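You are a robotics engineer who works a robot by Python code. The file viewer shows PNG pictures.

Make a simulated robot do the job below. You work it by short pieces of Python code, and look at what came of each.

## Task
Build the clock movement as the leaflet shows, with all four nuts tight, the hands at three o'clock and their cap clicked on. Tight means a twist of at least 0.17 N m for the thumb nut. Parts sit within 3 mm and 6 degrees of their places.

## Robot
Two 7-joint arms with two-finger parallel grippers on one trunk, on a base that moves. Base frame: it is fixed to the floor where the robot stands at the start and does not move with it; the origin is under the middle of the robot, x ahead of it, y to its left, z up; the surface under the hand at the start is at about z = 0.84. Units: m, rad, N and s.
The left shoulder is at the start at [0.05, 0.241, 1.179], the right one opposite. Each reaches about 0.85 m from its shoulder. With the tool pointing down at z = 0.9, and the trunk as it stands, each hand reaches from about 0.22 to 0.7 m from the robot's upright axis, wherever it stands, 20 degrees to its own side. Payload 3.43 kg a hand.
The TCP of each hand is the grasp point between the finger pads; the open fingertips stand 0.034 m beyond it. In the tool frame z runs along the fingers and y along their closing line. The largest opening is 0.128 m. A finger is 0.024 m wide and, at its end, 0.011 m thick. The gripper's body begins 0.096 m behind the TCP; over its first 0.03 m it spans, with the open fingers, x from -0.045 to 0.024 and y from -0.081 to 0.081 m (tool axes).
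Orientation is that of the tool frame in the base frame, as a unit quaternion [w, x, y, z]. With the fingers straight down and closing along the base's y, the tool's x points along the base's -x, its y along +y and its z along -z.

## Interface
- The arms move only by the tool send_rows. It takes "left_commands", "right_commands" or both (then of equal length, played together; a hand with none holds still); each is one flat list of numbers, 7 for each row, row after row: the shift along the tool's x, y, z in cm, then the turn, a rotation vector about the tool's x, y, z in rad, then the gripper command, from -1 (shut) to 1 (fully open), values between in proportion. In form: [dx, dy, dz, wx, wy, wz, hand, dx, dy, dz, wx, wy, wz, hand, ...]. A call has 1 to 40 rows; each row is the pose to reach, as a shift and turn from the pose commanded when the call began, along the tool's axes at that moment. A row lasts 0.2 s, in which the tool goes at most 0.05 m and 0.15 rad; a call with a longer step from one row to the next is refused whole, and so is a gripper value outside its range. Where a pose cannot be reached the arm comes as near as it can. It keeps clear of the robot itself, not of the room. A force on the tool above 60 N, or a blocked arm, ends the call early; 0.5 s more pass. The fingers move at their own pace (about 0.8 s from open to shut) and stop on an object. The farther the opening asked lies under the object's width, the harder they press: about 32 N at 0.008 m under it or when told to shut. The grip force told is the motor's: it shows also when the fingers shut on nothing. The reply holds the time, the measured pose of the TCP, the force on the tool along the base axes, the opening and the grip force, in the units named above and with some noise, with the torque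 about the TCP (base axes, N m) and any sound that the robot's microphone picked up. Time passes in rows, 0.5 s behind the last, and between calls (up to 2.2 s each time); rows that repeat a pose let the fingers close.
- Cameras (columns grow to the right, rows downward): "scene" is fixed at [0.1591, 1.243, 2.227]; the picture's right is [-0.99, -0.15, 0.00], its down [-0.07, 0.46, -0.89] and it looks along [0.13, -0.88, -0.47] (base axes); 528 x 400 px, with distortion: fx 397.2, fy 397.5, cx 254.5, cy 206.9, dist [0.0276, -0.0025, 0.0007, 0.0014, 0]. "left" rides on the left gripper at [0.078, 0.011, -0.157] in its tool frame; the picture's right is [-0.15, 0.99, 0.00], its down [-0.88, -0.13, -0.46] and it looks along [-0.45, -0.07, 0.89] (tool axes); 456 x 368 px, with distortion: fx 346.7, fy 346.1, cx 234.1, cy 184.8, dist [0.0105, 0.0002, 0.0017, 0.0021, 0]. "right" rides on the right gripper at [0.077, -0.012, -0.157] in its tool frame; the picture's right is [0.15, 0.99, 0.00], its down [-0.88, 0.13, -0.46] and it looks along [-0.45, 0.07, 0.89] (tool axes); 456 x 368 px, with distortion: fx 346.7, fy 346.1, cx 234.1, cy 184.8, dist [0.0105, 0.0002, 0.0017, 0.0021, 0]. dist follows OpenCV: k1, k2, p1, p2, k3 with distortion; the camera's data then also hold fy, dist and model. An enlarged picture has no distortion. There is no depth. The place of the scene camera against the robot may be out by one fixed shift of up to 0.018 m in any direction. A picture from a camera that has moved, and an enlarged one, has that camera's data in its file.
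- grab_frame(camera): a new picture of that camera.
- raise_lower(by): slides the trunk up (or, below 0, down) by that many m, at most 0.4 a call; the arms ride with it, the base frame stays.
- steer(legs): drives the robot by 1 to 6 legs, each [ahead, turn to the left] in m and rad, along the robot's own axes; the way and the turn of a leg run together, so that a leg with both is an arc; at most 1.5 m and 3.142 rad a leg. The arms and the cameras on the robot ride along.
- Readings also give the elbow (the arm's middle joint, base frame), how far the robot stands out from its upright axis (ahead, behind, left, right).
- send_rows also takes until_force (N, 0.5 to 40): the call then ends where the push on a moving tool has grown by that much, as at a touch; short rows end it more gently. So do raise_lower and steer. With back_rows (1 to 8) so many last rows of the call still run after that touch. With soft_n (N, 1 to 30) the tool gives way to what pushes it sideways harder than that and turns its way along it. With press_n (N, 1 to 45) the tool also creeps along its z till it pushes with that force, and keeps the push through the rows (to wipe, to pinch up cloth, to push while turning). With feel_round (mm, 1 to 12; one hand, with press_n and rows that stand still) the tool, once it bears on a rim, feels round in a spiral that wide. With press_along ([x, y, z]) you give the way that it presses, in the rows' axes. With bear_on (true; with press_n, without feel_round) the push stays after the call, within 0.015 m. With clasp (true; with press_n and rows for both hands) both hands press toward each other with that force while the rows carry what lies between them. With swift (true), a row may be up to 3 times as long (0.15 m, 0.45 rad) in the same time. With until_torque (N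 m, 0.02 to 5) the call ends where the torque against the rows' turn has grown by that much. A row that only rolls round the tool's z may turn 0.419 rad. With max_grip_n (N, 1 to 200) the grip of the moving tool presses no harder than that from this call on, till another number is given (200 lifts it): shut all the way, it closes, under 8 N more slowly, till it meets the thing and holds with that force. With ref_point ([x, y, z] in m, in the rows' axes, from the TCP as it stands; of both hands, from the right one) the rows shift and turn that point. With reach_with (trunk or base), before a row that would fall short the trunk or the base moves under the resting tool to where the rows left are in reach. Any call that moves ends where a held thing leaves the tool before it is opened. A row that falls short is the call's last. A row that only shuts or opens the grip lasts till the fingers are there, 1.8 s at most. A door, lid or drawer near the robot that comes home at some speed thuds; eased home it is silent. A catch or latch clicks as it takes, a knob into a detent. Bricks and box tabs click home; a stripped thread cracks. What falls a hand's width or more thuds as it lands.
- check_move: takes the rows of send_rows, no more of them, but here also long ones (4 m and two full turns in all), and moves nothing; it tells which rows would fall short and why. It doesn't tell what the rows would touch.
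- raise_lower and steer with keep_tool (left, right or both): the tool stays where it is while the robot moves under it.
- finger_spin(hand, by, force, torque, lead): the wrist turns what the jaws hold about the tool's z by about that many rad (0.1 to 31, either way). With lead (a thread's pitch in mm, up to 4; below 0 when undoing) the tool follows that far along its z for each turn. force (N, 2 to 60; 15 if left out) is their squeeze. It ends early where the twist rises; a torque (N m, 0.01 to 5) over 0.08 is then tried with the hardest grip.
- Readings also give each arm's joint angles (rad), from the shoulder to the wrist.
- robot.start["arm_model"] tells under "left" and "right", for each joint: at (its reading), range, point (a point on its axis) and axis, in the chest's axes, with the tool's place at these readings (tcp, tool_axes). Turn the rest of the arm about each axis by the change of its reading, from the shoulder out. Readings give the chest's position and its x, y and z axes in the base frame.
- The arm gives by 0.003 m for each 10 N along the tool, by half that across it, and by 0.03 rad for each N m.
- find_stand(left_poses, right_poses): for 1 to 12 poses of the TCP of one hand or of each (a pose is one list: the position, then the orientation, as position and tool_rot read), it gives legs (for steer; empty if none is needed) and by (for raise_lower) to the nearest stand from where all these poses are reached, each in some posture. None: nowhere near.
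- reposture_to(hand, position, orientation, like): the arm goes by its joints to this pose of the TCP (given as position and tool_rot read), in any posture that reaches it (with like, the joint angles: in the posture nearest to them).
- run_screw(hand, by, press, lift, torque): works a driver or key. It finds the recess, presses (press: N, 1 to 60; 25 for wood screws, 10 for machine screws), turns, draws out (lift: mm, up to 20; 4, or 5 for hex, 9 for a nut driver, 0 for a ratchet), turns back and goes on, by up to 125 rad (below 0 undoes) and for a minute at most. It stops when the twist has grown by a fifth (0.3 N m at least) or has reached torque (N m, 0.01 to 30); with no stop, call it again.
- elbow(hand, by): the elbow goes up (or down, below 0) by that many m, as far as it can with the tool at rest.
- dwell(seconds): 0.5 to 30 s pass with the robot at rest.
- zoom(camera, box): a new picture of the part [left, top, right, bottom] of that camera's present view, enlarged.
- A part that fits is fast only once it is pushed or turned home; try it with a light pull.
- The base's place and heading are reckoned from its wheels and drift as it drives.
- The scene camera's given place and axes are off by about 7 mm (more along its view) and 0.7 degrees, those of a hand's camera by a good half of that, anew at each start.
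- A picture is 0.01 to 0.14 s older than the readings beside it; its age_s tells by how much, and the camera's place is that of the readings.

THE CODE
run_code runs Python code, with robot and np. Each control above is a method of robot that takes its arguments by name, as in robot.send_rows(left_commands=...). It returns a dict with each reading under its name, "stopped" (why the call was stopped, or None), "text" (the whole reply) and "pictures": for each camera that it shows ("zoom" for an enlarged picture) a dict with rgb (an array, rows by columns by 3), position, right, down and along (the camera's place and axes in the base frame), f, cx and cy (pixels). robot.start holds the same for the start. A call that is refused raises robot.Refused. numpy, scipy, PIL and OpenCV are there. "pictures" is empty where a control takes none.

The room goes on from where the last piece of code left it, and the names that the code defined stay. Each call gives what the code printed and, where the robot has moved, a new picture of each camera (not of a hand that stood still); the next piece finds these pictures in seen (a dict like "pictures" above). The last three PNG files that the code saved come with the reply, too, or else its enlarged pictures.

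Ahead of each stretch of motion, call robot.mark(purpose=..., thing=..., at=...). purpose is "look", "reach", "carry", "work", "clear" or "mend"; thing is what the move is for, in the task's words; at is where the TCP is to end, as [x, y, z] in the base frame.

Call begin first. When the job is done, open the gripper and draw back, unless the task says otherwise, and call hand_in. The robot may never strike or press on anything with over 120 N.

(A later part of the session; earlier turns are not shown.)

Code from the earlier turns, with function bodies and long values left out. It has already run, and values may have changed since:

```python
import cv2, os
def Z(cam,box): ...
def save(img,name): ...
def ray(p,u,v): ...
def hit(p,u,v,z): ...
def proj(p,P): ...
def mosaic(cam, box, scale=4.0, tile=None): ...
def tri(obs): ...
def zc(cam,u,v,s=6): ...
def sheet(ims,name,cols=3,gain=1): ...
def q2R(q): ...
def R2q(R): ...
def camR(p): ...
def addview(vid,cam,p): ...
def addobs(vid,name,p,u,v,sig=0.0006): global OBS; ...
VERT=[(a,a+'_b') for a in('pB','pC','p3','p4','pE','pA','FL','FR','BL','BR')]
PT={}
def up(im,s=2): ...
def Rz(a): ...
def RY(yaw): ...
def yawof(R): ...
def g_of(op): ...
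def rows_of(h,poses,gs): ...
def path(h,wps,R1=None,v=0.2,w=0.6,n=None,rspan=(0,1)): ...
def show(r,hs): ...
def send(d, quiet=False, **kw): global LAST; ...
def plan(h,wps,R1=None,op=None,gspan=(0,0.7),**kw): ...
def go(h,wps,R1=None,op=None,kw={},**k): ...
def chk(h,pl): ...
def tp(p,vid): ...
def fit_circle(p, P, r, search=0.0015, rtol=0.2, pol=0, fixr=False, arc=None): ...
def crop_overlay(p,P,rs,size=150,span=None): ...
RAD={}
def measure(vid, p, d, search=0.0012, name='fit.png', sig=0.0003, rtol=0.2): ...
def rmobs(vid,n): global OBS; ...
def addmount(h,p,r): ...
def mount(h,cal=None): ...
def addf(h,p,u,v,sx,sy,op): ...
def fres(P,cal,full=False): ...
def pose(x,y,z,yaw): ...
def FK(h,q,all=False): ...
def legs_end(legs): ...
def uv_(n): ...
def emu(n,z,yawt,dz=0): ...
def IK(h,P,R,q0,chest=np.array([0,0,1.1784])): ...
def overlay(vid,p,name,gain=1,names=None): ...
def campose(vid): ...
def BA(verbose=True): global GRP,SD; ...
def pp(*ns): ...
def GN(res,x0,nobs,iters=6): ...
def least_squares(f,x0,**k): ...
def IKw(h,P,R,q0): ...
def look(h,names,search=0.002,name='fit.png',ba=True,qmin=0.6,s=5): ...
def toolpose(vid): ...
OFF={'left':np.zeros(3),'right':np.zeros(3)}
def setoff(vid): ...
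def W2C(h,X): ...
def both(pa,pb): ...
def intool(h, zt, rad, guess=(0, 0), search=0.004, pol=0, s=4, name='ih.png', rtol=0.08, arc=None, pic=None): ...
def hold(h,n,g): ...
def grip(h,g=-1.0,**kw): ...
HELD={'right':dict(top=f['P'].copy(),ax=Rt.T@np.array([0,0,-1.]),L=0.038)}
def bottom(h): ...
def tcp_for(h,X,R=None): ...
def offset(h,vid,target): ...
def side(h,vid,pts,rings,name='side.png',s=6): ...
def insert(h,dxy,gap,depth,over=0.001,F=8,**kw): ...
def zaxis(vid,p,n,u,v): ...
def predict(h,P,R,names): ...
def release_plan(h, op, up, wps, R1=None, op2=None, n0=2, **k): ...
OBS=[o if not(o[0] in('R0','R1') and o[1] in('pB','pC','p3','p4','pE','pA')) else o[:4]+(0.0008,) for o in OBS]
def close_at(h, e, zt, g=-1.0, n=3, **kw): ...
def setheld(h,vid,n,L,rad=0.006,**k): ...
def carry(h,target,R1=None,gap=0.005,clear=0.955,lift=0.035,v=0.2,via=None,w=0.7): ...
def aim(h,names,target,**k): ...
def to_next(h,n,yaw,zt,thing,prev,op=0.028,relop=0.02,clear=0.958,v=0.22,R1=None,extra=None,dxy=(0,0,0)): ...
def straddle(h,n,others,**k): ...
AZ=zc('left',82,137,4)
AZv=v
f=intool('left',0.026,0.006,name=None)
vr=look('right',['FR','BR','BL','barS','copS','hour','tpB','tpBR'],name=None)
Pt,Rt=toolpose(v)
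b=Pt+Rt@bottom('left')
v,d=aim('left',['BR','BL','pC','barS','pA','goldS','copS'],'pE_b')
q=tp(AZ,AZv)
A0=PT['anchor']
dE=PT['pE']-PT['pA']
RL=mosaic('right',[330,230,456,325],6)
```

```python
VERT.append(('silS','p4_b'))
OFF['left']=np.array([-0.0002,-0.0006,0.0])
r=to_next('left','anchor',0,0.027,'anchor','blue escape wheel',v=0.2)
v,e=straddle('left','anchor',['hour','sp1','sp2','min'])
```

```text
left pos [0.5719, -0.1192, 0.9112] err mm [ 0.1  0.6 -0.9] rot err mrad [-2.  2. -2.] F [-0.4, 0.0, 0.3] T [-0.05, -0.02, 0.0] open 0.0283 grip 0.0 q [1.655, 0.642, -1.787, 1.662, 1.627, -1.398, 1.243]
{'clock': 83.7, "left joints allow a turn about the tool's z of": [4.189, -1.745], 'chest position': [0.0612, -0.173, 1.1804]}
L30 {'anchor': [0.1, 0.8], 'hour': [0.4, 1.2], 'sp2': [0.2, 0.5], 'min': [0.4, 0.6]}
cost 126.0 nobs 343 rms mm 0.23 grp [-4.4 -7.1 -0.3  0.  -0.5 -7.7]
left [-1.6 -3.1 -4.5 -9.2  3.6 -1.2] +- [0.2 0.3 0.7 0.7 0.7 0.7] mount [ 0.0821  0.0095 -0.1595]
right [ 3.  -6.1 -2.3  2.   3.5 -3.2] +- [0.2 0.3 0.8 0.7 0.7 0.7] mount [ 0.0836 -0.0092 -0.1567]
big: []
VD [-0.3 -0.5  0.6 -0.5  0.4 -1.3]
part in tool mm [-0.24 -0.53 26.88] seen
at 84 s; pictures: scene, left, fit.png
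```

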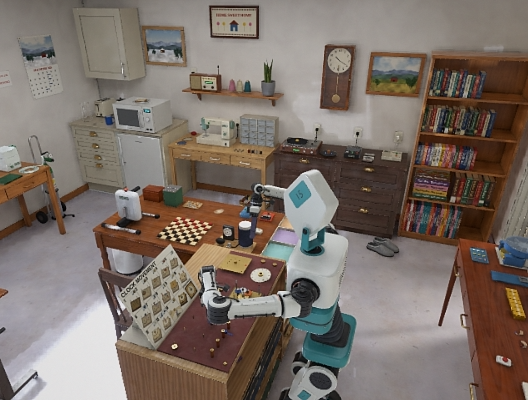

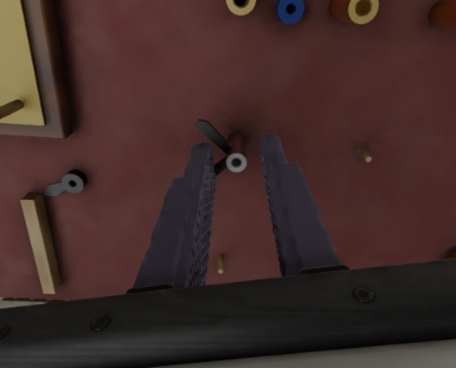

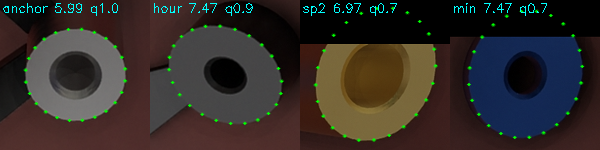

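```python
z0=zc('left',218,143,5)
r=grip('left');f=setheld('left',v,'anchor',0.038)
z1=zc('left',218,143,5)
sheet([up(z0['rgb']),up(z1['rgb'])],'s1.png',cols=2,gain=1.8)
```

```text
left pos [0.5717, -0.1193, 0.9112] err mm [-0.1  0.5 -0.9] rot err mrad [-4.  2. -2.] F [0.2, 0.0, -1.4] T [-0.02, -0.01, 0.01] open 0.0106 grip 32.1 q [1.655, 0.642, -1.787, 1.663, 1.627, -1.398, 1.243]
{'clock': 84.7, "left joints allow a turn about the tool's z of": [4.189, -1.745], 'chest position': [0.0612, -0.173, 1.1804]}
in tool mm [-0.59 -0.1  26.88] r 6.007 q 0.65
at 85 s; pictures: scene, left, s1.png
```

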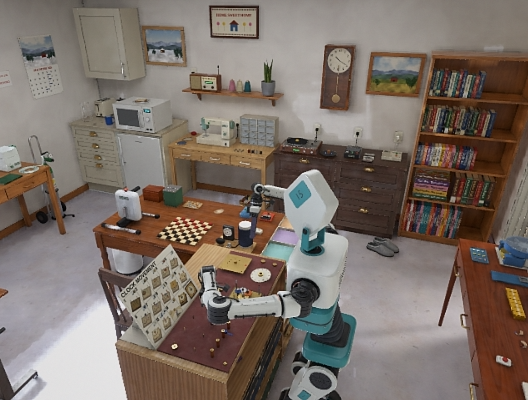

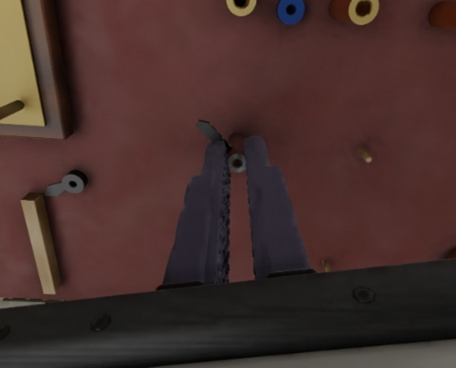

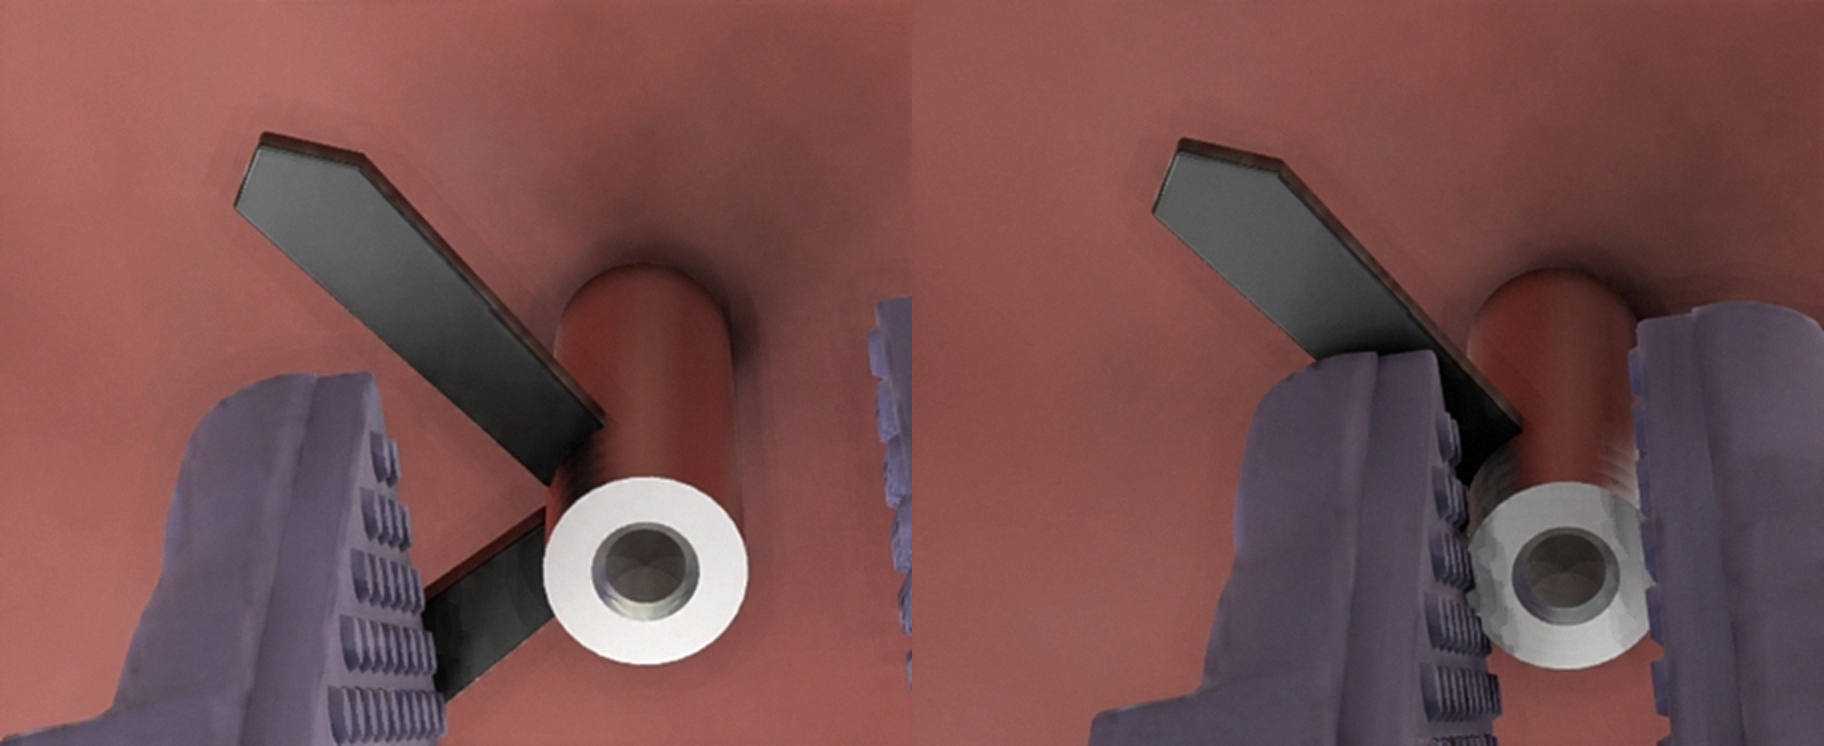

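```python
def astool(h,p):
    t,Rm=mount(h);q=dict(p);q.update(position=t,right=Rm[:,0],down=Rm[:,1],along=Rm[:,2]);return q
H=HELD['left'];tipT=hit(astool('left',z1),(1177-912)/2-.25,152/2-.25,H['top'][2]+0.009)-H['top'];Pt,Rt=toolpose(v)
w=Rt@tipT;a_now=np.degrees(np.arctan2(w[1],w[0]));print(tipT,np.hypot(*tipT[:2]),a_now,yawof(Rt))
dyaw=(-116.7-41.8)-a_now;print(dyaw)
OFF['left']=np.array([-0.0003,-0.0003,0.0003]);R1=RY(0+dyaw)
robot.mark(purpose='carry',thing='anchor',at=tcp_for('left',PT['pA_b'],R1).tolist())
r=carry('left',PT['pA'],R1,v=0.17)
PT['bluS']=PT['pE_b']+[0,0,0.038];RAD['bluS']=(0.006,0)
v,d=aim('left',['FR','FL','BL','BR','pC','barS','goldS','copS','silS','hour'],'pA')
z2=zc('left',218,143,5);save(np.clip(up(z2['rgb'])*1.8,0,255).astype(np.uint8),'s1.png')
```

```text
[ 0.0258 -0.019   0.009 ] 0.03205785559003427 -143.74566229838948 -0.10952338576170123
-14.754337701610524
left pos [0.4969, -0.2887, 0.9752] err mm [ 0.5  0.4 -1.1] rot err mrad [-2.  0.  5.] F [0.2, 0.4, -0.4] T [0.02, -0.01, 0.0] open 0.0106 grip 31.9 q [1.747, 0.168, -1.695, 1.497, 1.751, -1.491, 1.297]
{'clock': 87.6, "left joints allow a turn about the tool's z of": [4.189, -1.745], 'chest position': [0.0612, -0.173, 1.1804]}
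L31 {'BL': [0.0, -0.1], 'BR': [0.1, 0.7], 'pC': [0.4, 0.2], 'barS': [0.6, -0.0], 'goldS': [0.5, 0.2], 'copS': [0.6, 0.4], 'silS': [0.3, 0.2], 'hour': [0.1, -0.0]}
cost 129.1 nobs 351 rms mm 0.228 grp [-4.4 -7.1 -0.3  0.  -0.5 -7.7]
left [-1.6 -3.1 -4.6 -9.1  3.6 -1.3] +- [0.2 0.3 0.7 0.7 0.7 0.7] mount [ 0.0821  0.0094 -0.1595]
right [ 3.  -6.1 -2.2  2.   3.5 -3.2] +- [0.2 0.3 0.8 0.7 0.7 0.7] mount [ 0.0836 -0.0092 -0.1566]
big: []
VD [-0.4  0.1  1.2 -0.6  0.9  0.4]
in tool mm [-0.6  -0.12 26.88] r 6.02 q 0.65
slip mm [-0.01 -0.02  0.  ]
target - part bottom mm [ 0.01 -0.12 -4.61] tilt mrad [ 2.9 -0. ]
at 88 s; pictures: scene, left, fit.png, s1.png
```

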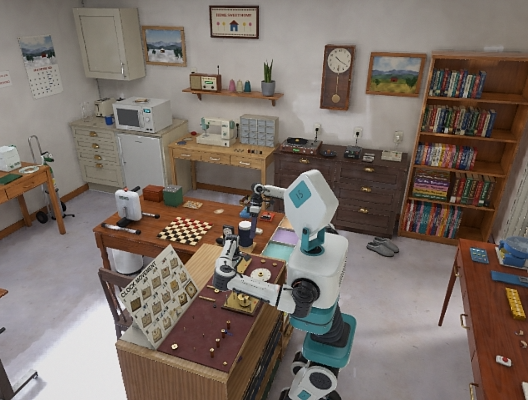

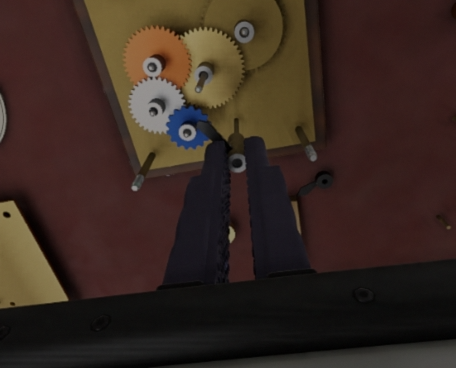

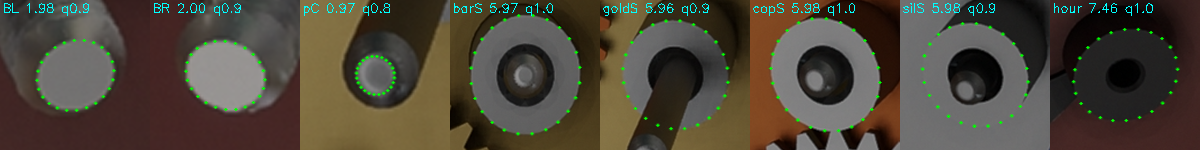

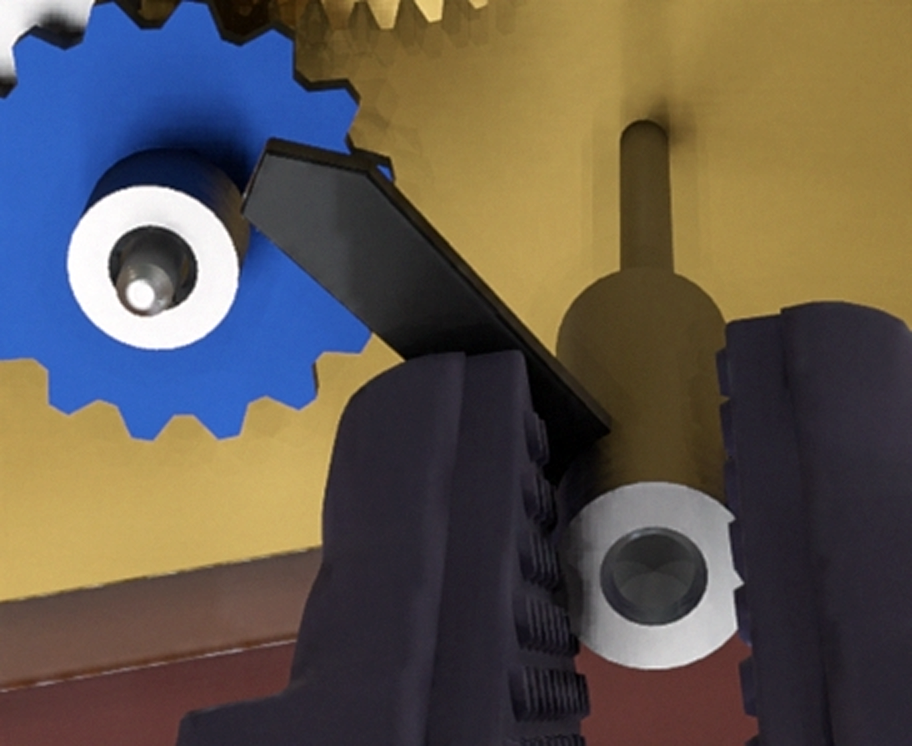

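```python
Pt,Rt=toolpose(v);w=Rt@tipT;print('arm heading',np.degrees(np.arctan2(w[1],w[0])))
r=insert('left',d[:2],-d[2],0.0426)
v,d=aim('left',['BR','BL','pC','barS','goldS','copS','bluS'],'pA_b')
z2=zc('left',205,150,3.5);save(np.clip(up(z2['rgb'])*1.8,0,255).astype(np.uint8),'s1.png')
```

```text
arm heading -158.18551257992496
left pos [0.4962, -0.2892, 0.9286] err mm [-0.2 -0.   0.5] rot err mrad [0. 0. 5.] F [0.5, -0.1, 1.7] T [0.01, 0.01, 0.04] open 0.0106 grip 32.0 q [1.667, 0.162, -1.74, 1.503, 1.676, -1.424, 1.307]
{'clock': 91.1, "left joints allow a turn about the tool's z of": [4.189, -1.745], 'chest position': [0.0612, -0.173, 1.1804]}
went down mm 46.6 of 47.2
L32 {'BR': [0.3, 0.6], 'BL': [0.2, 0.2], 'pC': [0.4, 0.3], 'barS': [0.5, 0.2], 'goldS': [0.5, 0.3], 'copS': [0.5, 0.4], 'bluS': [0.2, 0.7]}
cost 129.8 nobs 358 rms mm 0.225 grp [-4.4 -7.1 -0.3  0.  -0.5 -7.7]
left [-1.6 -3.1 -4.6 -9.1  3.6 -1.3] +- [0.2 0.3 0.7 0.7 0.7 0.7] mount [ 0.0822  0.0095 -0.1595]
right [ 3.  -6.1 -2.2  2.   3.6 -3.2] +- [0.2 0.3 0.8 0.7 0.7 0.7] mount [ 0.0836 -0.0092 -0.1566]
big: []
VD [-0.5 -0.2  0.5  0.  -0.  -0.4]
in tool mm [-0.6  -0.12 26.88] r 6.018 q 0.62
slip mm [ 0. -0.  0.]
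target - part bottom mm [ 0.24 -0.16 -0.06] tilt mrad [3.2 0.1]
at 91 s; pictures: scene, left, fit.png, s1.png
```

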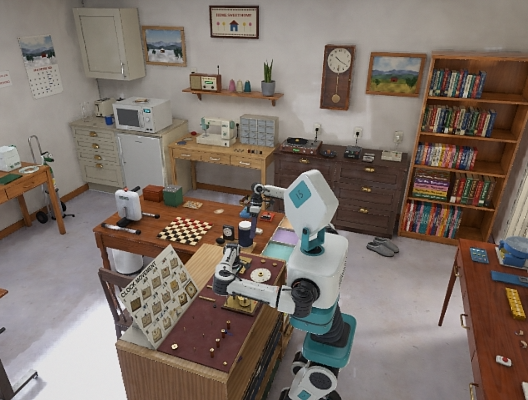

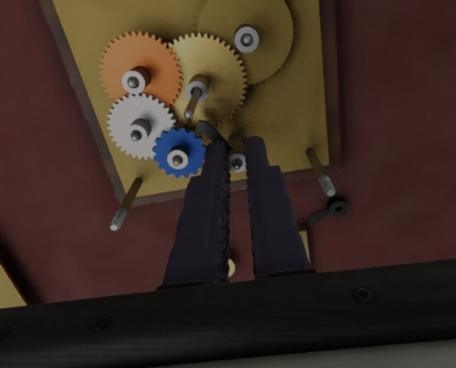

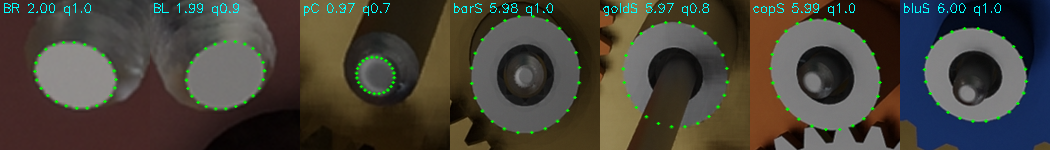

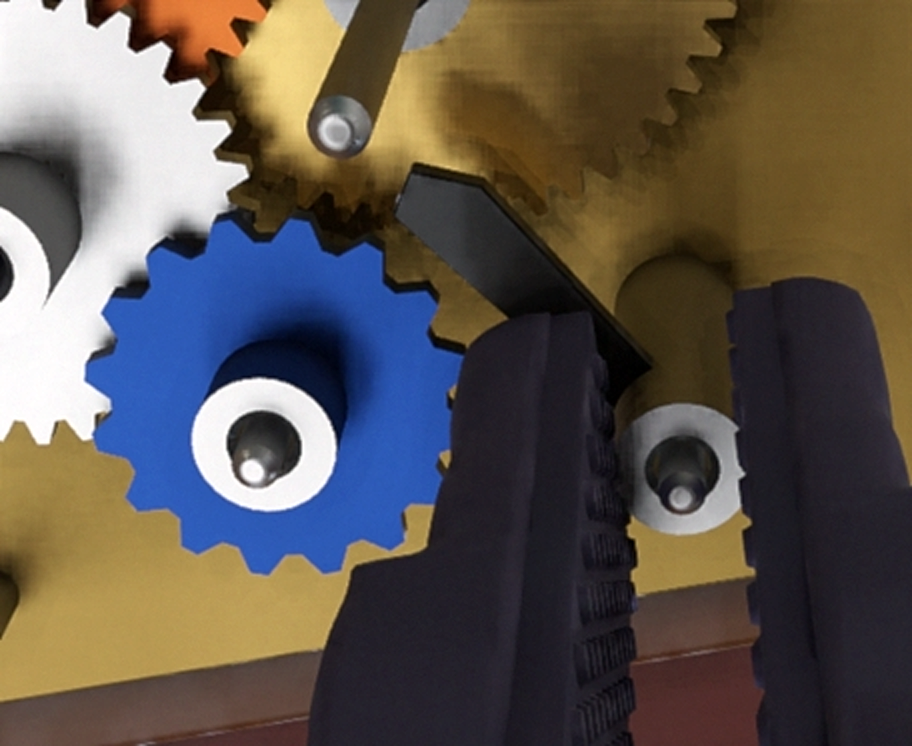

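```python
VERT.append(('bluS','pE_b'))
OFF['left']=np.array([-0.0002,-0.0004,0.0])
r=to_next('left','sp1',-15,0.021,'spacer','anchor',op=0.03,clear=0.94,v=0.2)
v,e=straddle('left','sp1',['sp2','sp3','min','hour','FL','BL'])
```

```text
left pos [0.4871, -0.1059, 0.9077] err mm [-0.9  0.1 -0.4] rot err mrad [-4.  1.  1.] F [-0.1, 0.5, 0.7] T [0.01, 0.02, 0.0] open 0.0294 grip 0.2 q [1.66, 0.756, -1.801, 2.016, 1.557, -1.388, 1.232]
{'clock': 94.4, "left joints allow a turn about the tool's z of": [4.189, -1.745], 'chest position': [0.0609, -0.1736, 1.1807]}
L33 {'sp1': [0.2, 0.5], 'sp2': [0.2, 0.4], 'sp3': [0.2, 0.2]}
cost 130.2 nobs 361 rms mm 0.224 grp [-4.4 -7.1 -0.3  0.  -0.5 -7.7]
left [-1.7 -3.1 -4.6 -9.1  3.6 -1.3] +- [0.2 0.3 0.7 0.7 0.6 0.7] mount [ 0.0822  0.0095 -0.1595]
right [ 3.  -6.1 -2.2  2.   3.6 -3.2] +- [0.2 0.3 0.8 0.7 0.7 0.7] mount [ 0.0836 -0.0092 -0.1566]
big: []
VD [-0.4 -0.4  0.4 -0.1  0.1  0.1]
part in tool mm [-0.18 -0.17 21.24] seen
at 94 s; pictures: scene, left, fit.png
```

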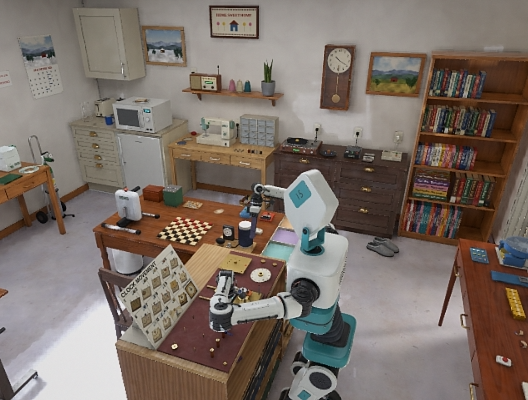

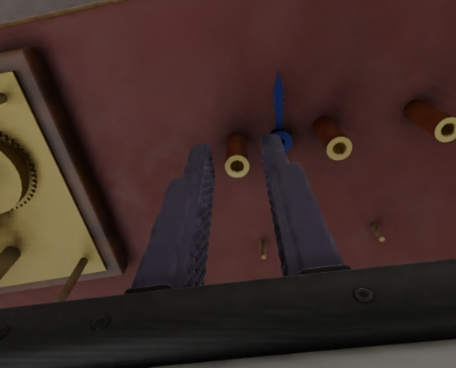

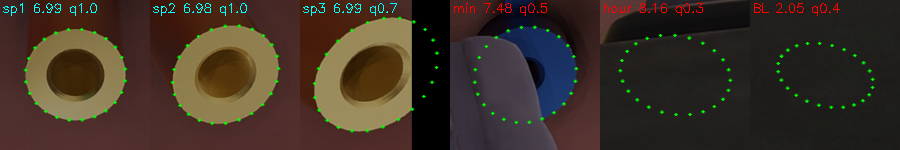

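```python
r=grip('left');f=setheld('left',v,'sp1',0.040,rad=0.007)
OFF['left']=np.array([-0.0003,-0.0003,0.0003])
robot.mark(purpose='carry',thing='spacer',at=tcp_for('left',PT['BR_b']).tolist())
r=carry('left',PT['BR'],clear=0.94,lift=0.03)
PT['ancS']=PT['pA_b']+[0,0,0.038];RAD['ancS']=(0.006,0)
v,d=aim('left',['FR','BL','pC','barS','goldS','copS','silS','bluS','ancS','tpFL'],'BR')
```

```text
left pos [0.4869, -0.1057, 0.9081] err mm [-1.1  0.3  0. ] rot err mrad [-4.  1.  1.] F [0.9, -0.4, -0.1] T [-0.03, -0.05, -0.01] open 0.0128 grip 31.6 q [1.662, 0.756, -1.799, 2.018, 1.559, -1.389, 1.232]
{'clock': 95.2, "left joints allow a turn about the tool's z of": [4.189, -1.745], 'chest position': [0.0609, -0.1736, 1.1808]}
in tool mm [ 0.12 -0.14 21.24] r 6.986 q 0.71
left pos [0.4979, -0.3667, 0.9887] err mm [-0.  -0.2 -0.3] rot err mrad [-2.  0.  1.] F [-0.3, 0.8, -0.7] T [0.0, 0.0, -0.01] open 0.0128 grip 31.7 q [1.744, -0.098, -1.665, 1.148, 1.773, -1.539, 1.211]
{'clock': 97.9, "left joints allow a turn about the tool's z of": [4.189, -1.745], 'chest position': [0.0615, -0.1736, 1.1796]}
L34 {'BL': [0.7, 0.2], 'pC': [0.5, 0.2], 'goldS': [0.5, 0.1], 'copS': [0.4, 0.1], 'silS': [0.4, 0.1], 'bluS': [0.5, 0.2], 'ancS': [0.3, -0.2], 'tpFL': [0.3, -0.8]}
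cost 133.5 nobs 369 rms mm 0.221 grp [-4.4 -7.1 -0.3 -0.  -0.5 -7.7]
left [-1.7 -3.1 -4.6 -9.1  3.8 -1.3] +- [0.2 0.3 0.7 0.7 0.6 0.6] mount [ 0.0822  0.0094 -0.1596]
right [ 3.  -6.1 -2.2  2.   3.6 -3.3] +- [0.2 0.3 0.8 0.7 0.7 0.7] mount [ 0.0836 -0.0092 -0.1566]
big: []
VD [-0.4 -0.4 -0.7  1.2 -0.3  1.2]
in tool mm [ 0.11 -0.16 21.24] r 6.999 q 0.71
slip mm [-0.01 -0.02  0.  ]
target - part bottom mm [ 0.14 -0.27 -5.84] tilt mrad [-0.2  0.9]
at 98 s; pictures: scene, left, fit.png
```

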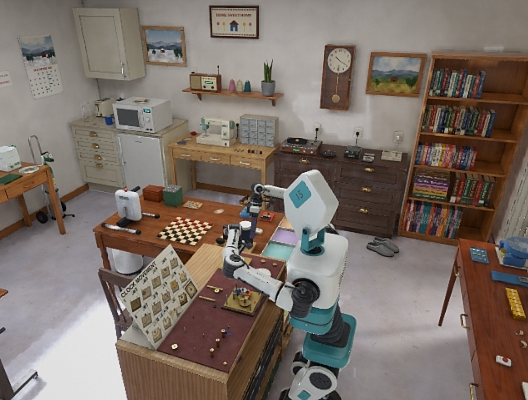

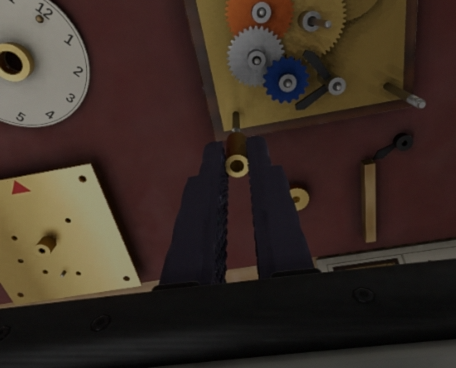

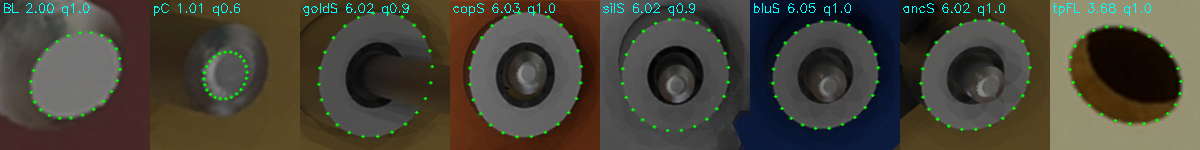

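```python
za=zc('left',312,80,4);zav=v
q=tp(za,v);im=np.clip(up(za['rgb'])*1.8,0,255).astype(np.uint8)
for a in(-116.7-41.8,-116.7+41.8):
    P=PT['pA']*[1,1,0]+[0.032*np.cos(np.radians(a)),0.032*np.sin(np.radians(a)),0.9021-0.009];u_,v_=proj(q,P);cv2.circle(im,(int(u_*2),int(v_*2)),3,(0,255,0),-1)
save(im,'s1.png')
PD=PT['BR'][2]-PT['BR_b'][2];print(PD)
r=insert('left',d[:2],-d[2],PD)
v,d=aim('left',['BL','goldS','copS','silS','bluS','ancS'],'BR_b')
```

```text
0.059070634498366026
left pos [0.4983, -0.3674, 0.927] err mm [ 0.2 -0.6  3.9] rot err mrad [-4. -1.  3.] F [-1.0, -0.2, 4.6] T [0.03, 0.04, 0.01] open 0.0128 grip 31.8 q [1.655, -0.103, -1.745, 1.157, 1.723, -1.435, 1.222]
{'clock': 102.3, "left joints allow a turn about the tool's z of": [4.189, -1.745], 'chest position': [0.0605, -0.1717, 1.1764]}
went down mm 61.7 of 64.9
L35 {'goldS': [0.7, 0.5], 'copS': [0.6, 0.4], 'silS': [0.7, 0.4], 'bluS': [0.8, 0.4], 'ancS': [0.8, 0.5]}
cost 134.4 nobs 374 rms mm 0.22 grp [-4.4 -7.1 -0.3 -0.  -0.5 -7.7]
left [-1.7 -3.1 -4.5 -9.2  3.8 -1.3] +- [0.2 0.3 0.7 0.7 0.6 0.6] mount [ 0.0822  0.0094 -0.1595]
right [ 3.  -6.1 -2.2  2.   3.6 -3.3] +- [0.2 0.3 0.8 0.7 0.7 0.7] mount [ 0.0836 -0.0092 -0.1566]
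big: []
VD [-0.5 -0.3 -0.4 -0.2  0.4  0.2]
in tool mm [ 0.13 -0.15 21.24] r 6.996 q 0.56
slip mm [0.02 0.01 0.  ]
target - part bottom mm [ 0.38  0.4  -0.36] tilt mrad [ 1.1 -1.4]
at 102 s; pictures: scene, left, s1.png, fit.png
```

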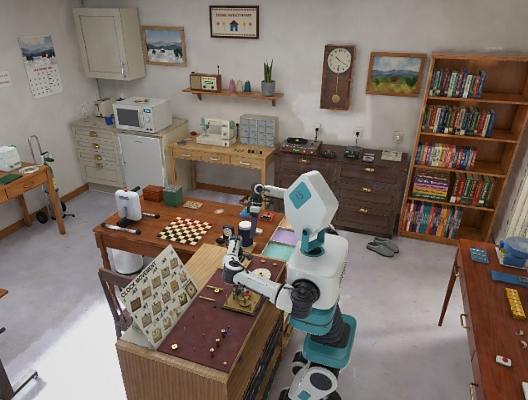

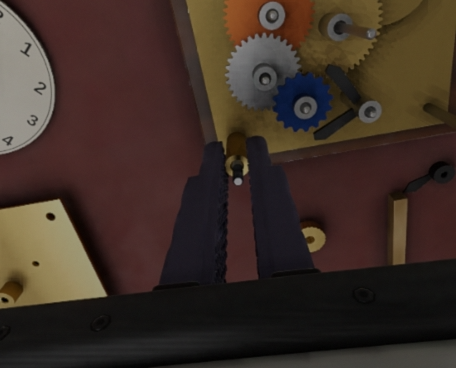

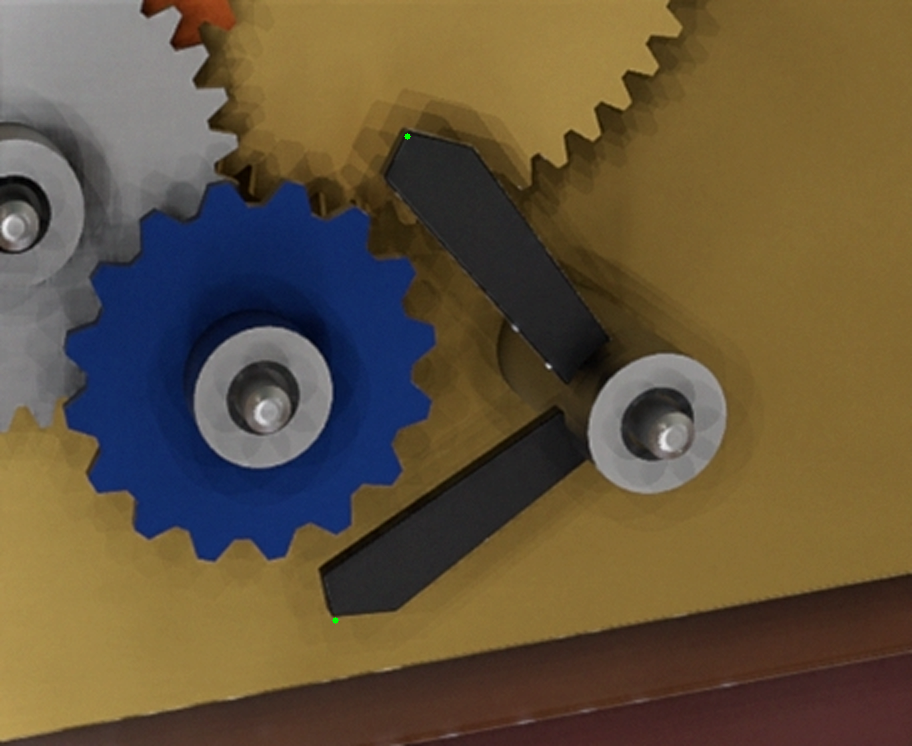

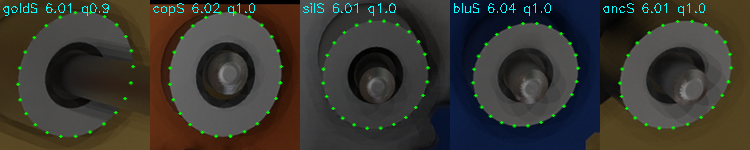

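```python
VERT.append(('ancS','pA_b'))
def spacer(n,post,near,refs,clear=0.94):
    global r,v,e,d
    OFF['left']=np.array([-0.0003,-0.0004,0.0])
    r=to_next('left',n,-15,0.021,'spacer','spacer',op=0.03,relop=0.023,clear=clear,v=0.22)
    v,e=straddle('left',n,near,name='f1.png')
    assert any(o[0]==v and o[1]==n for o in OBS) and abs(e[1])<0.003 and abs(e[0])<0.003
    if abs(e[1])>0.0007: r=close_at('left',[0,e[1],e[2]],e[2])
    else: r=grip('left')
    assert 0.0115<r['left_opening']<0.0145
    f=setheld('left',v,n,0.040,rad=0.007);assert f['q']>0.5
    OFF['left']=np.array([-0.0003,-0.0003,0.0003])
    robot.mark(purpose='carry',thing='spacer',at=tcp_for('left',PT[post+'_b']).tolist())
    r=carry('left',PT[post],clear=clear,lift=0.03)
    v,d=aim('left',refs,post,name='f2.png')
    assert sum(o[0]==v for o in OBS)>=3 and np.linalg.norm(d[:2])<0.003 and -0.008<d[2]<-0.002
    r=insert('left',d[:2],-d[2],PD,over=0.0003)
    v,d=aim('left',refs,post+'_b',name='f3.png')
spacer('sp2','FR',['sp3','sp4','min'],['FL','BL','pC','barS','goldS','copS','silS','bluS','ancS'])
```

```text
left pos [0.4996, -0.0479, 0.9084] err mm [-0.7  1.4  0.3] rot err mrad [0. 2. 3.] F [-0.2, 0.8, -0.5] T [-0.04, 0.0, 0.01] open 0.0296 grip 0.1 q [1.665, 0.937, -1.801, 2.054, 1.548, -1.408, 1.089]
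{'clock': 106.6, "left joints allow a turn about the tool's z of": [4.014, -1.92], 'chest position': [0.0605, -0.174, 1.1786]}
L36 {'sp2': [0.4, 0.9], 'sp3': [0.4, 0.7], 'sp4': [0.3, 0.3]}
cost 136.7 nobs 377 rms mm 0.219 grp [-4.4 -7.1 -0.3 -0.1 -0.5 -7.8]
left [-1.7 -3.2 -4.6 -9.2  3.8 -1.3] +- [0.2 0.3 0.7 0.7 0.6 0.6] mount [ 0.0822  0.0094 -0.1595]
right [ 3.  -6.2 -2.3  1.9  3.5 -3.3] +- [0.2 0.3 0.8 0.7 0.7 0.7] mount [ 0.0836 -0.0092 -0.1566]
big: []
VD [-0.7 -0.7  0.8 -0.2  0.1  0.1]
part in tool mm [ 0.29 -0.55 21.72] seen
left pos [0.4996, -0.0478, 0.9084] err mm [-0.7  1.5  0.3] rot err mrad [0. 2. 3.] F [-0.9, -0.3, 0.0] T [-0.04, 0.02, 0.0] open 0.0127 grip 31.8 q [1.665, 0.939, -1.801, 2.054, 1.548, -1.408, 1.089]
{'clock': 107.3, "left joints allow a turn about the tool's z of": [4.014, -1.92], 'chest position': [0.0605, -0.174, 1.1786]}
in tool mm [ 0.02 -0.14 21.72] r 7.005 q 0.78
left pos [0.3764, -0.3403, 0.9893] err mm [-0.3 -0.2 -0.2] rot err mrad [0. 2. 3.] F [-0.3, -0.4, -0.8] T [0.0, 0.04, -0.02] open 0.0127 grip 32.4 q [1.824, -0.035, -1.651, 1.639, 1.819, -1.468, 1.628]
{'clock': 110.2, "left joints allow a turn about the tool's z of": [4.538, -1.396], 'chest position': [0.0599, -0.172, 1.1756]}
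L37 {'FL': [-0.4, -0.5], 'BL': [-1.1, -0.2], 'pC': [-0.4, 0.1], 'barS': [-0.5, -0.3], 'goldS': [-0.4, -0.1], 'bluS': [-0.4, 0.1], 'ancS': [-0.5, -0.1]}
cost 141.9 nobs 384 rms mm 0.218 grp [-4.4 -7.1 -0.3 -0.1 -0.5 -7.8]
left [-1.8 -3.2 -4.6 -9.3  3.9 -1.2] +- [0.2 0.3 0.7 0.7 0.6 0.6] mount [ 0.0822  0.0094 -0.1595]
right [ 3.  -6.2 -2.2  1.9  3.6 -3.3] +- [0.2 0.3 0.8 0.7 0.7 0.7] mount [ 0.0836 -0.0092 -0.1566]
big: []
VD [-0.4 -0.2  0.8  1.6 -0.8 -1.3]
in tool mm [ 0.02 -0.12 21.72] r 7.006 q 0.71
slip mm [-0.    0.02  0.  ]
target - part bottom mm [ 0.07 -0.79 -5.27] tilt mrad [1.2 1.4]
left pos [0.377, -0.3399, 0.9253] err mm [0.2 1.  0.4] rot err mrad [0. 2. 3.] F [-0.3, -0.4, -0.2] T [0.02, -0.01, 0.03] open 0.0127 grip 31.7 q [1.719, -0.052, -1.759, 1.648, 1.705, -1.367, 1.649]
{'clock': 114.6, "left joints allow a turn about the tool's z of": [4.538, -1.396], 'chest position': [0.0598, -0.1725, 1.179]}
went down mm 64.0 of 64.3
L38 {'barS': [-0.0, -0.6], 'goldS': [-0.0, -0.6]}
cost 142.3 nobs 386 rms mm 0.217 grp [-4.4 -7.1 -0.3 -0.1 -0.5 -7.8]
left [-1.8 -3.2 -4.6 -9.3  3.9 -1.3] +- [0.2 0.3 0.7 0.7 0.6 0.6] mount [ 0.0822  0.0094 -0.1595]
right [ 3.  -6.2 -2.2  1.9  3.6 -3.4] +- [0.2 0.3 0.8 0.7 0.7 0.7] mount [ 0.0836 -0.0092 -0.1566]
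big: []
VD [ 0.1  0.5 -0.1  0.2 -0.   0.3]
in tool mm [ 0.02 -0.14 21.72] r 7.016 q 0.62
slip mm [ 0.   -0.02  0.  ]
target - part bottom mm [0.21 0.12 0.15] tilt mrad [0.8 0.2]
at 115 s; pictures: scene, left, f1.png, f2.png, f3.png
```

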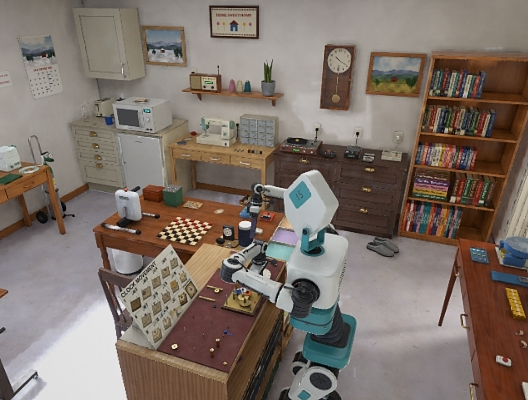

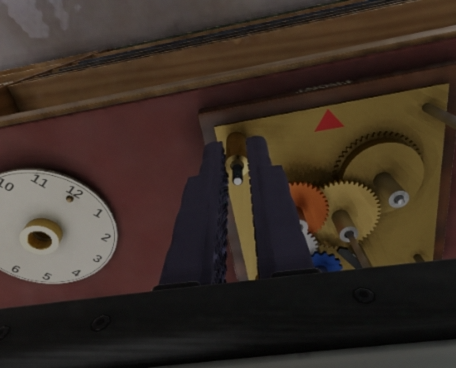

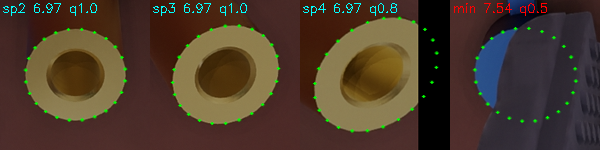

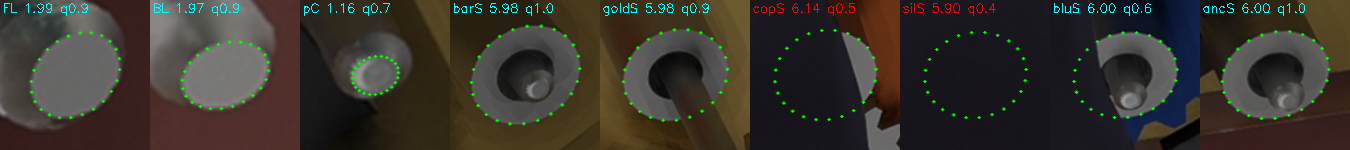

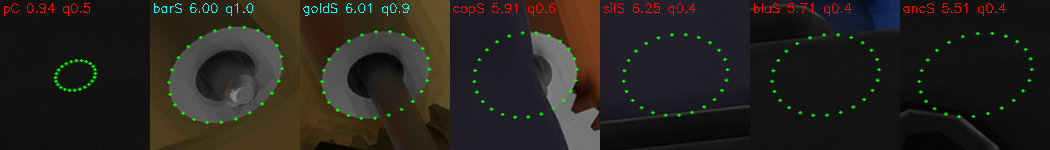

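```python
spacer('sp3','BL',['sp4','min','cap'],['BR','pC','goldS','copS','silS','bluS','ancS','hour'],clear=0.938)
```

```text
left pos [0.5122, 0.0082, 0.9073] err mm [-0.3  0.8 -0.7] rot err mrad [ 0.  2. -5.] F [0.4, -0.4, 1.0] T [0.03, -0.05, 0.01] open 0.0297 grip 0.0 q [1.717, 1.1, -1.852, 2.053, 1.562, -1.408, 0.916]
{'clock': 118.9, "left joints allow a turn about the tool's z of": [3.84, -2.094], 'chest position': [0.06, -0.1729, 1.1758]}
L39 {'sp3': [0.7, 0.4], 'sp4': [0.6, 0.3], 'min': [0.8, 0.5]}
cost 143.0 nobs 389 rms mm 0.216 grp [-4.4 -7.  -0.3 -0.1 -0.5 -7.8]
left [-1.7 -3.2 -4.6 -9.3  3.8 -1.2] +- [0.2 0.3 0.7 0.7 0.6 0.6] mount [ 0.0822  0.0094 -0.1596]
right [ 3.  -6.2 -2.2  1.9  3.5 -3.3] +- [0.2 0.3 0.8 0.7 0.7 0.7] mount [ 0.0836 -0.0092 -0.1566]
big: []
VD [-0.6 -0.3  0.2 -0.2  0.4 -0.4]
part in tool mm [-0.03 -0.12 21.44] seen
left pos [0.5122, 0.0083, 0.9071] err mm [-0.3  0.9 -0.9] rot err mrad [ 0.  2. -5.] F [0.5, 0.9, 0.6] T [-0.01, 0.01, -0.01] open 0.0129 grip 31.8 q [1.717, 1.1, -1.852, 2.053, 1.56, -1.408, 0.916]
{'clock': 119.7, "left joints allow a turn about the tool's z of": [3.84, -2.094], 'chest position': [0.06, -0.1729, 1.1758]}
in tool mm [-0.25 -0.16 21.44] r 7.011 q 0.76
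left pos [0.5249, -0.2454, 0.9901] err mm [ 1.1 -0.4  1. ] rot err mrad [ 0.  2. -5.] F [-0.4, -0.7, 0.0] T [0.02, 0.02, 0.01] open 0.0129 grip 32.1 q [1.789, 0.295, -1.709, 1.536, 1.784, -1.508, 1.192]
{'clock': 122.4, "left joints allow a turn about the tool's z of": [4.189, -2.269], 'chest position': [0.0608, -0.172, 1.1779]}
L40 {'BR': [-0.4, -1.5], 'pC': [-0.5, -1.2], 'goldS': [-0.5, -1.3], 'copS': [-0.5, -1.3], 'silS': [-0.5, -1.4], 'bluS': [-0.5, -1.4], 'ancS': [-0.4, -1.4]}
cost 145.5 nobs 396 rms mm 0.215 grp [-4.4 -7.1 -0.3 -0.1 -0.5 -7.8]
left [-1.7 -3.2 -4.6 -9.2  3.9 -1.1] +- [0.2 0.3 0.7 0.7 0.6 0.6] mount [ 0.0823  0.0094 -0.1596]
right [ 3.  -6.2 -2.2  1.9  3.5 -3.2] +- [0.2 0.3 0.8 0.7 0.7 0.7] mount [ 0.0836 -0.0092 -0.1566]
big: []
VD [ 0.4  0.8 -0.3  1.2  0.1  0.8]
in tool mm [-0.25 -0.14 21.44] r 7.018 q 0.76
slip mm [0.01 0.02 0.  ]
target - part bottom mm [-0.07  0.   -4.82] tilt mrad [-0.2 -0.3]
left pos [0.5243, -0.245, 0.9248] err mm [ 0.6  0.  -0.1] rot err mrad [ 0.  2. -5.] F [0.7, 0.5, -0.5] T [0.0, 0.04, -0.03] open 0.0129 grip 31.9 q [1.689, 0.29, -1.78, 1.546, 1.691, -1.4, 1.206]
{'clock': 126.6, "left joints allow a turn about the tool's z of": [4.189, -1.745], 'chest position': [0.0611, -0.1732, 1.1791]}
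went down mm 65.3 of 63.9
L41 {'BR': [0.8, -1.6], 'pC': [0.4, -0.9], 'goldS': [0.3, -1.0], 'copS': [0.3, -1.2], 'silS': [0.4, -1.3], 'bluS': [0.6, -1.2], 'ancS': [0.6, -0.9]}
cost 149.7 nobs 403 rms mm 0.213 grp [-4.4 -7.1 -0.3 -0.1 -0.5 -7.8]
left [-1.7 -3.2 -4.6 -9.1  4.  -1.1] +- [0.2 0.3 0.7 0.7 0.6 0.6] mount [ 0.0822  0.0094 -0.1596]
right [ 3.  -6.2 -2.2  1.9  3.5 -3.2] +- [0.2 0.3 0.8 0.7 0.7 0.7] mount [ 0.0836 -0.0092 -0.1566]
big: []
VD [-0.2  0.1 -0.8  2.2  0.2 -0.6]
in tool mm [-0.25 -0.13 21.44] r 7.018 q 0.6
slip mm [-0.    0.01  0.  ]
target - part bottom mm [-0.29 -0.42  0.16] tilt mrad [-0.8  0.2]
at 127 s; pictures: scene, left, f1.png, f2.png, f3.png
```

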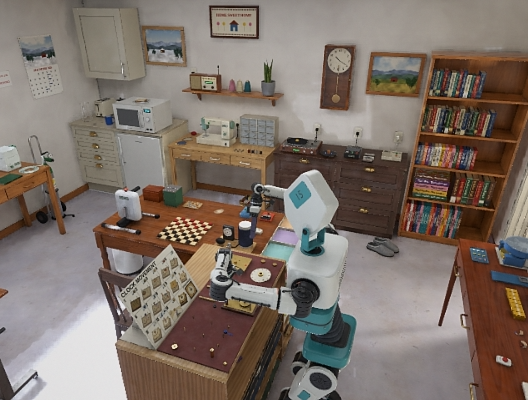

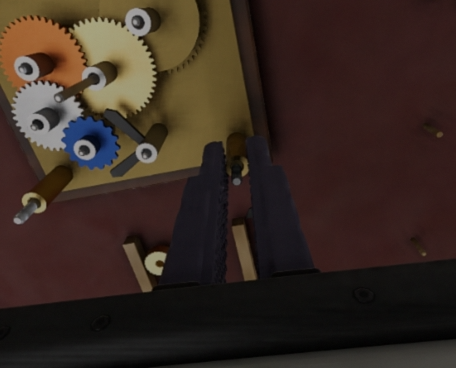

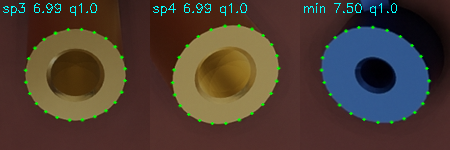

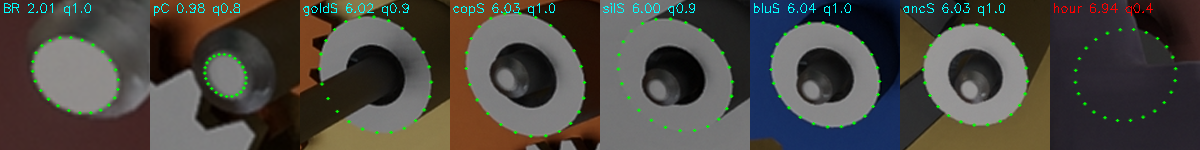

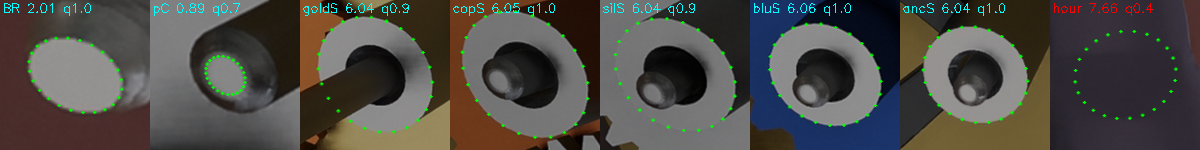

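```python
spacer('sp4','FL',['min','cap'],['FR','BL','pC','goldS','copS','silS','bluS','ancS','barS'],clear=0.935)
```

```text
left pos [0.5257, 0.0654, 0.9092] err mm [0.8 1.3 1.3] rot err mrad [-2.  2. -5.] F [0.5, 0.4, 0.1] T [0.02, -0.03, 0.01] open 0.0298 grip 0.0 q [1.738, 1.248, -1.874, 2.009, 1.562, -1.415, 0.724]
{'clock': 130.4, "left joints allow a turn about the tool's z of": [3.665, -2.269], 'chest position': [0.0611, -0.1729, 1.1782]}
L42 {'sp4': [-1.0, -1.2], 'min': [-1.4, -1.6], 'cap': [-1.3, -1.2]}
cost 153.3 nobs 406 rms mm 0.213 grp [-4.4 -7.1 -0.3 -0.1 -0.5 -7.8]
left [-1.7 -3.2 -4.5 -9.1  4.1 -1.2] +- [0.2 0.3 0.7 0.7 0.6 0.6] mount [ 0.0822  0.0094 -0.1595]
right [ 3.  -6.2 -2.1  1.9  3.6 -3.4] +- [0.2 0.3 0.8 0.7 0.7 0.7] mount [ 0.0835 -0.0092 -0.1565]
big: []
VD [ 0.9  0.8 -0.5  0.5 -0.7  1.4]
part in tool mm [ 0.18 -1.22 22.25] seen
left pos [0.5246, 0.0636, 0.9086] err mm [-0.   0.7  0.7] rot err mrad [-2.  2. -5.] F [-0.6, 0.2, 0.6] T [0.06, 0.0, -0.03] open 0.0127 grip 31.9 q [1.738, 1.243, -1.873, 2.012, 1.56, -1.417, 0.731]
{'clock': 131.9, "left joints allow a turn about the tool's z of": [3.665, -2.269], 'chest position': [0.0611, -0.1728, 1.1782]}
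in tool mm [ 0.13 -0.24 22.25] r 7.026 q 0.72
left pos [0.4015, -0.2201, 0.9888] err mm [-1.5 -1.  -1.2] rot err mrad [ 2. -0. -5.] F [-0.3, 0.5, -0.1] T [0.01, 0.01, -0.02] open 0.0127 grip 32.1 q [1.88, 0.361, -1.705, 2.004, 1.824, -1.433, 1.578]
{'clock': 134.8, "left joints allow a turn about the tool's z of": [4.538, -2.094], 'chest position': [0.0612, -0.1713, 1.1742]}
L43 {'FR': [0.0, -0.9], 'pC': [-0.8, -1.0], 'copS': [-0.4, -1.1]}
cost 160.3 nobs 409 rms mm 0.212 grp [-4.4 -7.2 -0.3 -0.1 -0.5 -7.7]
left [-1.7 -3.2 -4.5 -9.2  4.3 -1.3] +- [0.2 0.3 0.7 0.7 0.6 0.6] mount [ 0.0822  0.0094 -0.1595]
right [ 3.  -6.2 -2.1  1.9  3.7 -3.5] +- [0.2 0.3 0.8 0.7 0.7 0.7] mount [ 0.0835 -0.0092 -0.1564]
big: []
VD [-0.3  1.6  1.5  0.8 -0.3 -0.4]
in tool mm [ 0.09 -0.25 22.25] r 7.031 q 0.61
slip mm [-0.04 -0.01  0.  ]
target - part bottom mm [-0.14  0.06 -5.56] tilt mrad [4.  5.2]
left pos [0.4023, -0.2189, 0.9251] err mm [-0.6  0.2  0. ] rot err mrad [ 2. -2. -5.] F [-0.3, 0.4, -0.7] T [0.01, -0.01, 0.02] open 0.0127 grip 32.1 q [1.772, 0.34, -1.82, 2.018, 1.665, -1.328, 1.613]
{'clock': 139.1, "left joints allow a turn about the tool's z of": [4.538, -1.396], 'chest position': [0.0606, -0.1732, 1.1769]}
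went down mm 63.7 of 64.6
L44 {'FR': [-0.5, 0.7], 'copS': [-0.6, 0.6]}
cost 160.7 nobs 411 rms mm 0.212 grp [-4.4 -7.2 -0.3 -0.1 -0.5 -7.8]
left [-1.7 -3.2 -4.5 -9.2  4.3 -1.3] +- [0.2 0.3 0.7 0.6 0.6 0.6] mount [ 0.0822  0.0094 -0.1595]
right [ 3.  -6.2 -2.1  1.9  3.7 -3.5] +- [0.2 0.3 0.8 0.7 0.7 0.7] mount [ 0.0835 -0.0092 -0.1565]
big: []
VD [ 0.3 -0.2  0.4 -0.2 -0.2  0.1]
in tool mm [ 0.07 -0.25 22.25] r 7.036 q 0.58
slip mm [-0.03 -0.    0.  ]
target - part bottom mm [-0.32 -0.18  0.45] tilt mrad [5.4 4.9]
at 139 s; pictures: scene, left, f1.png, f2.png, f3.png
```

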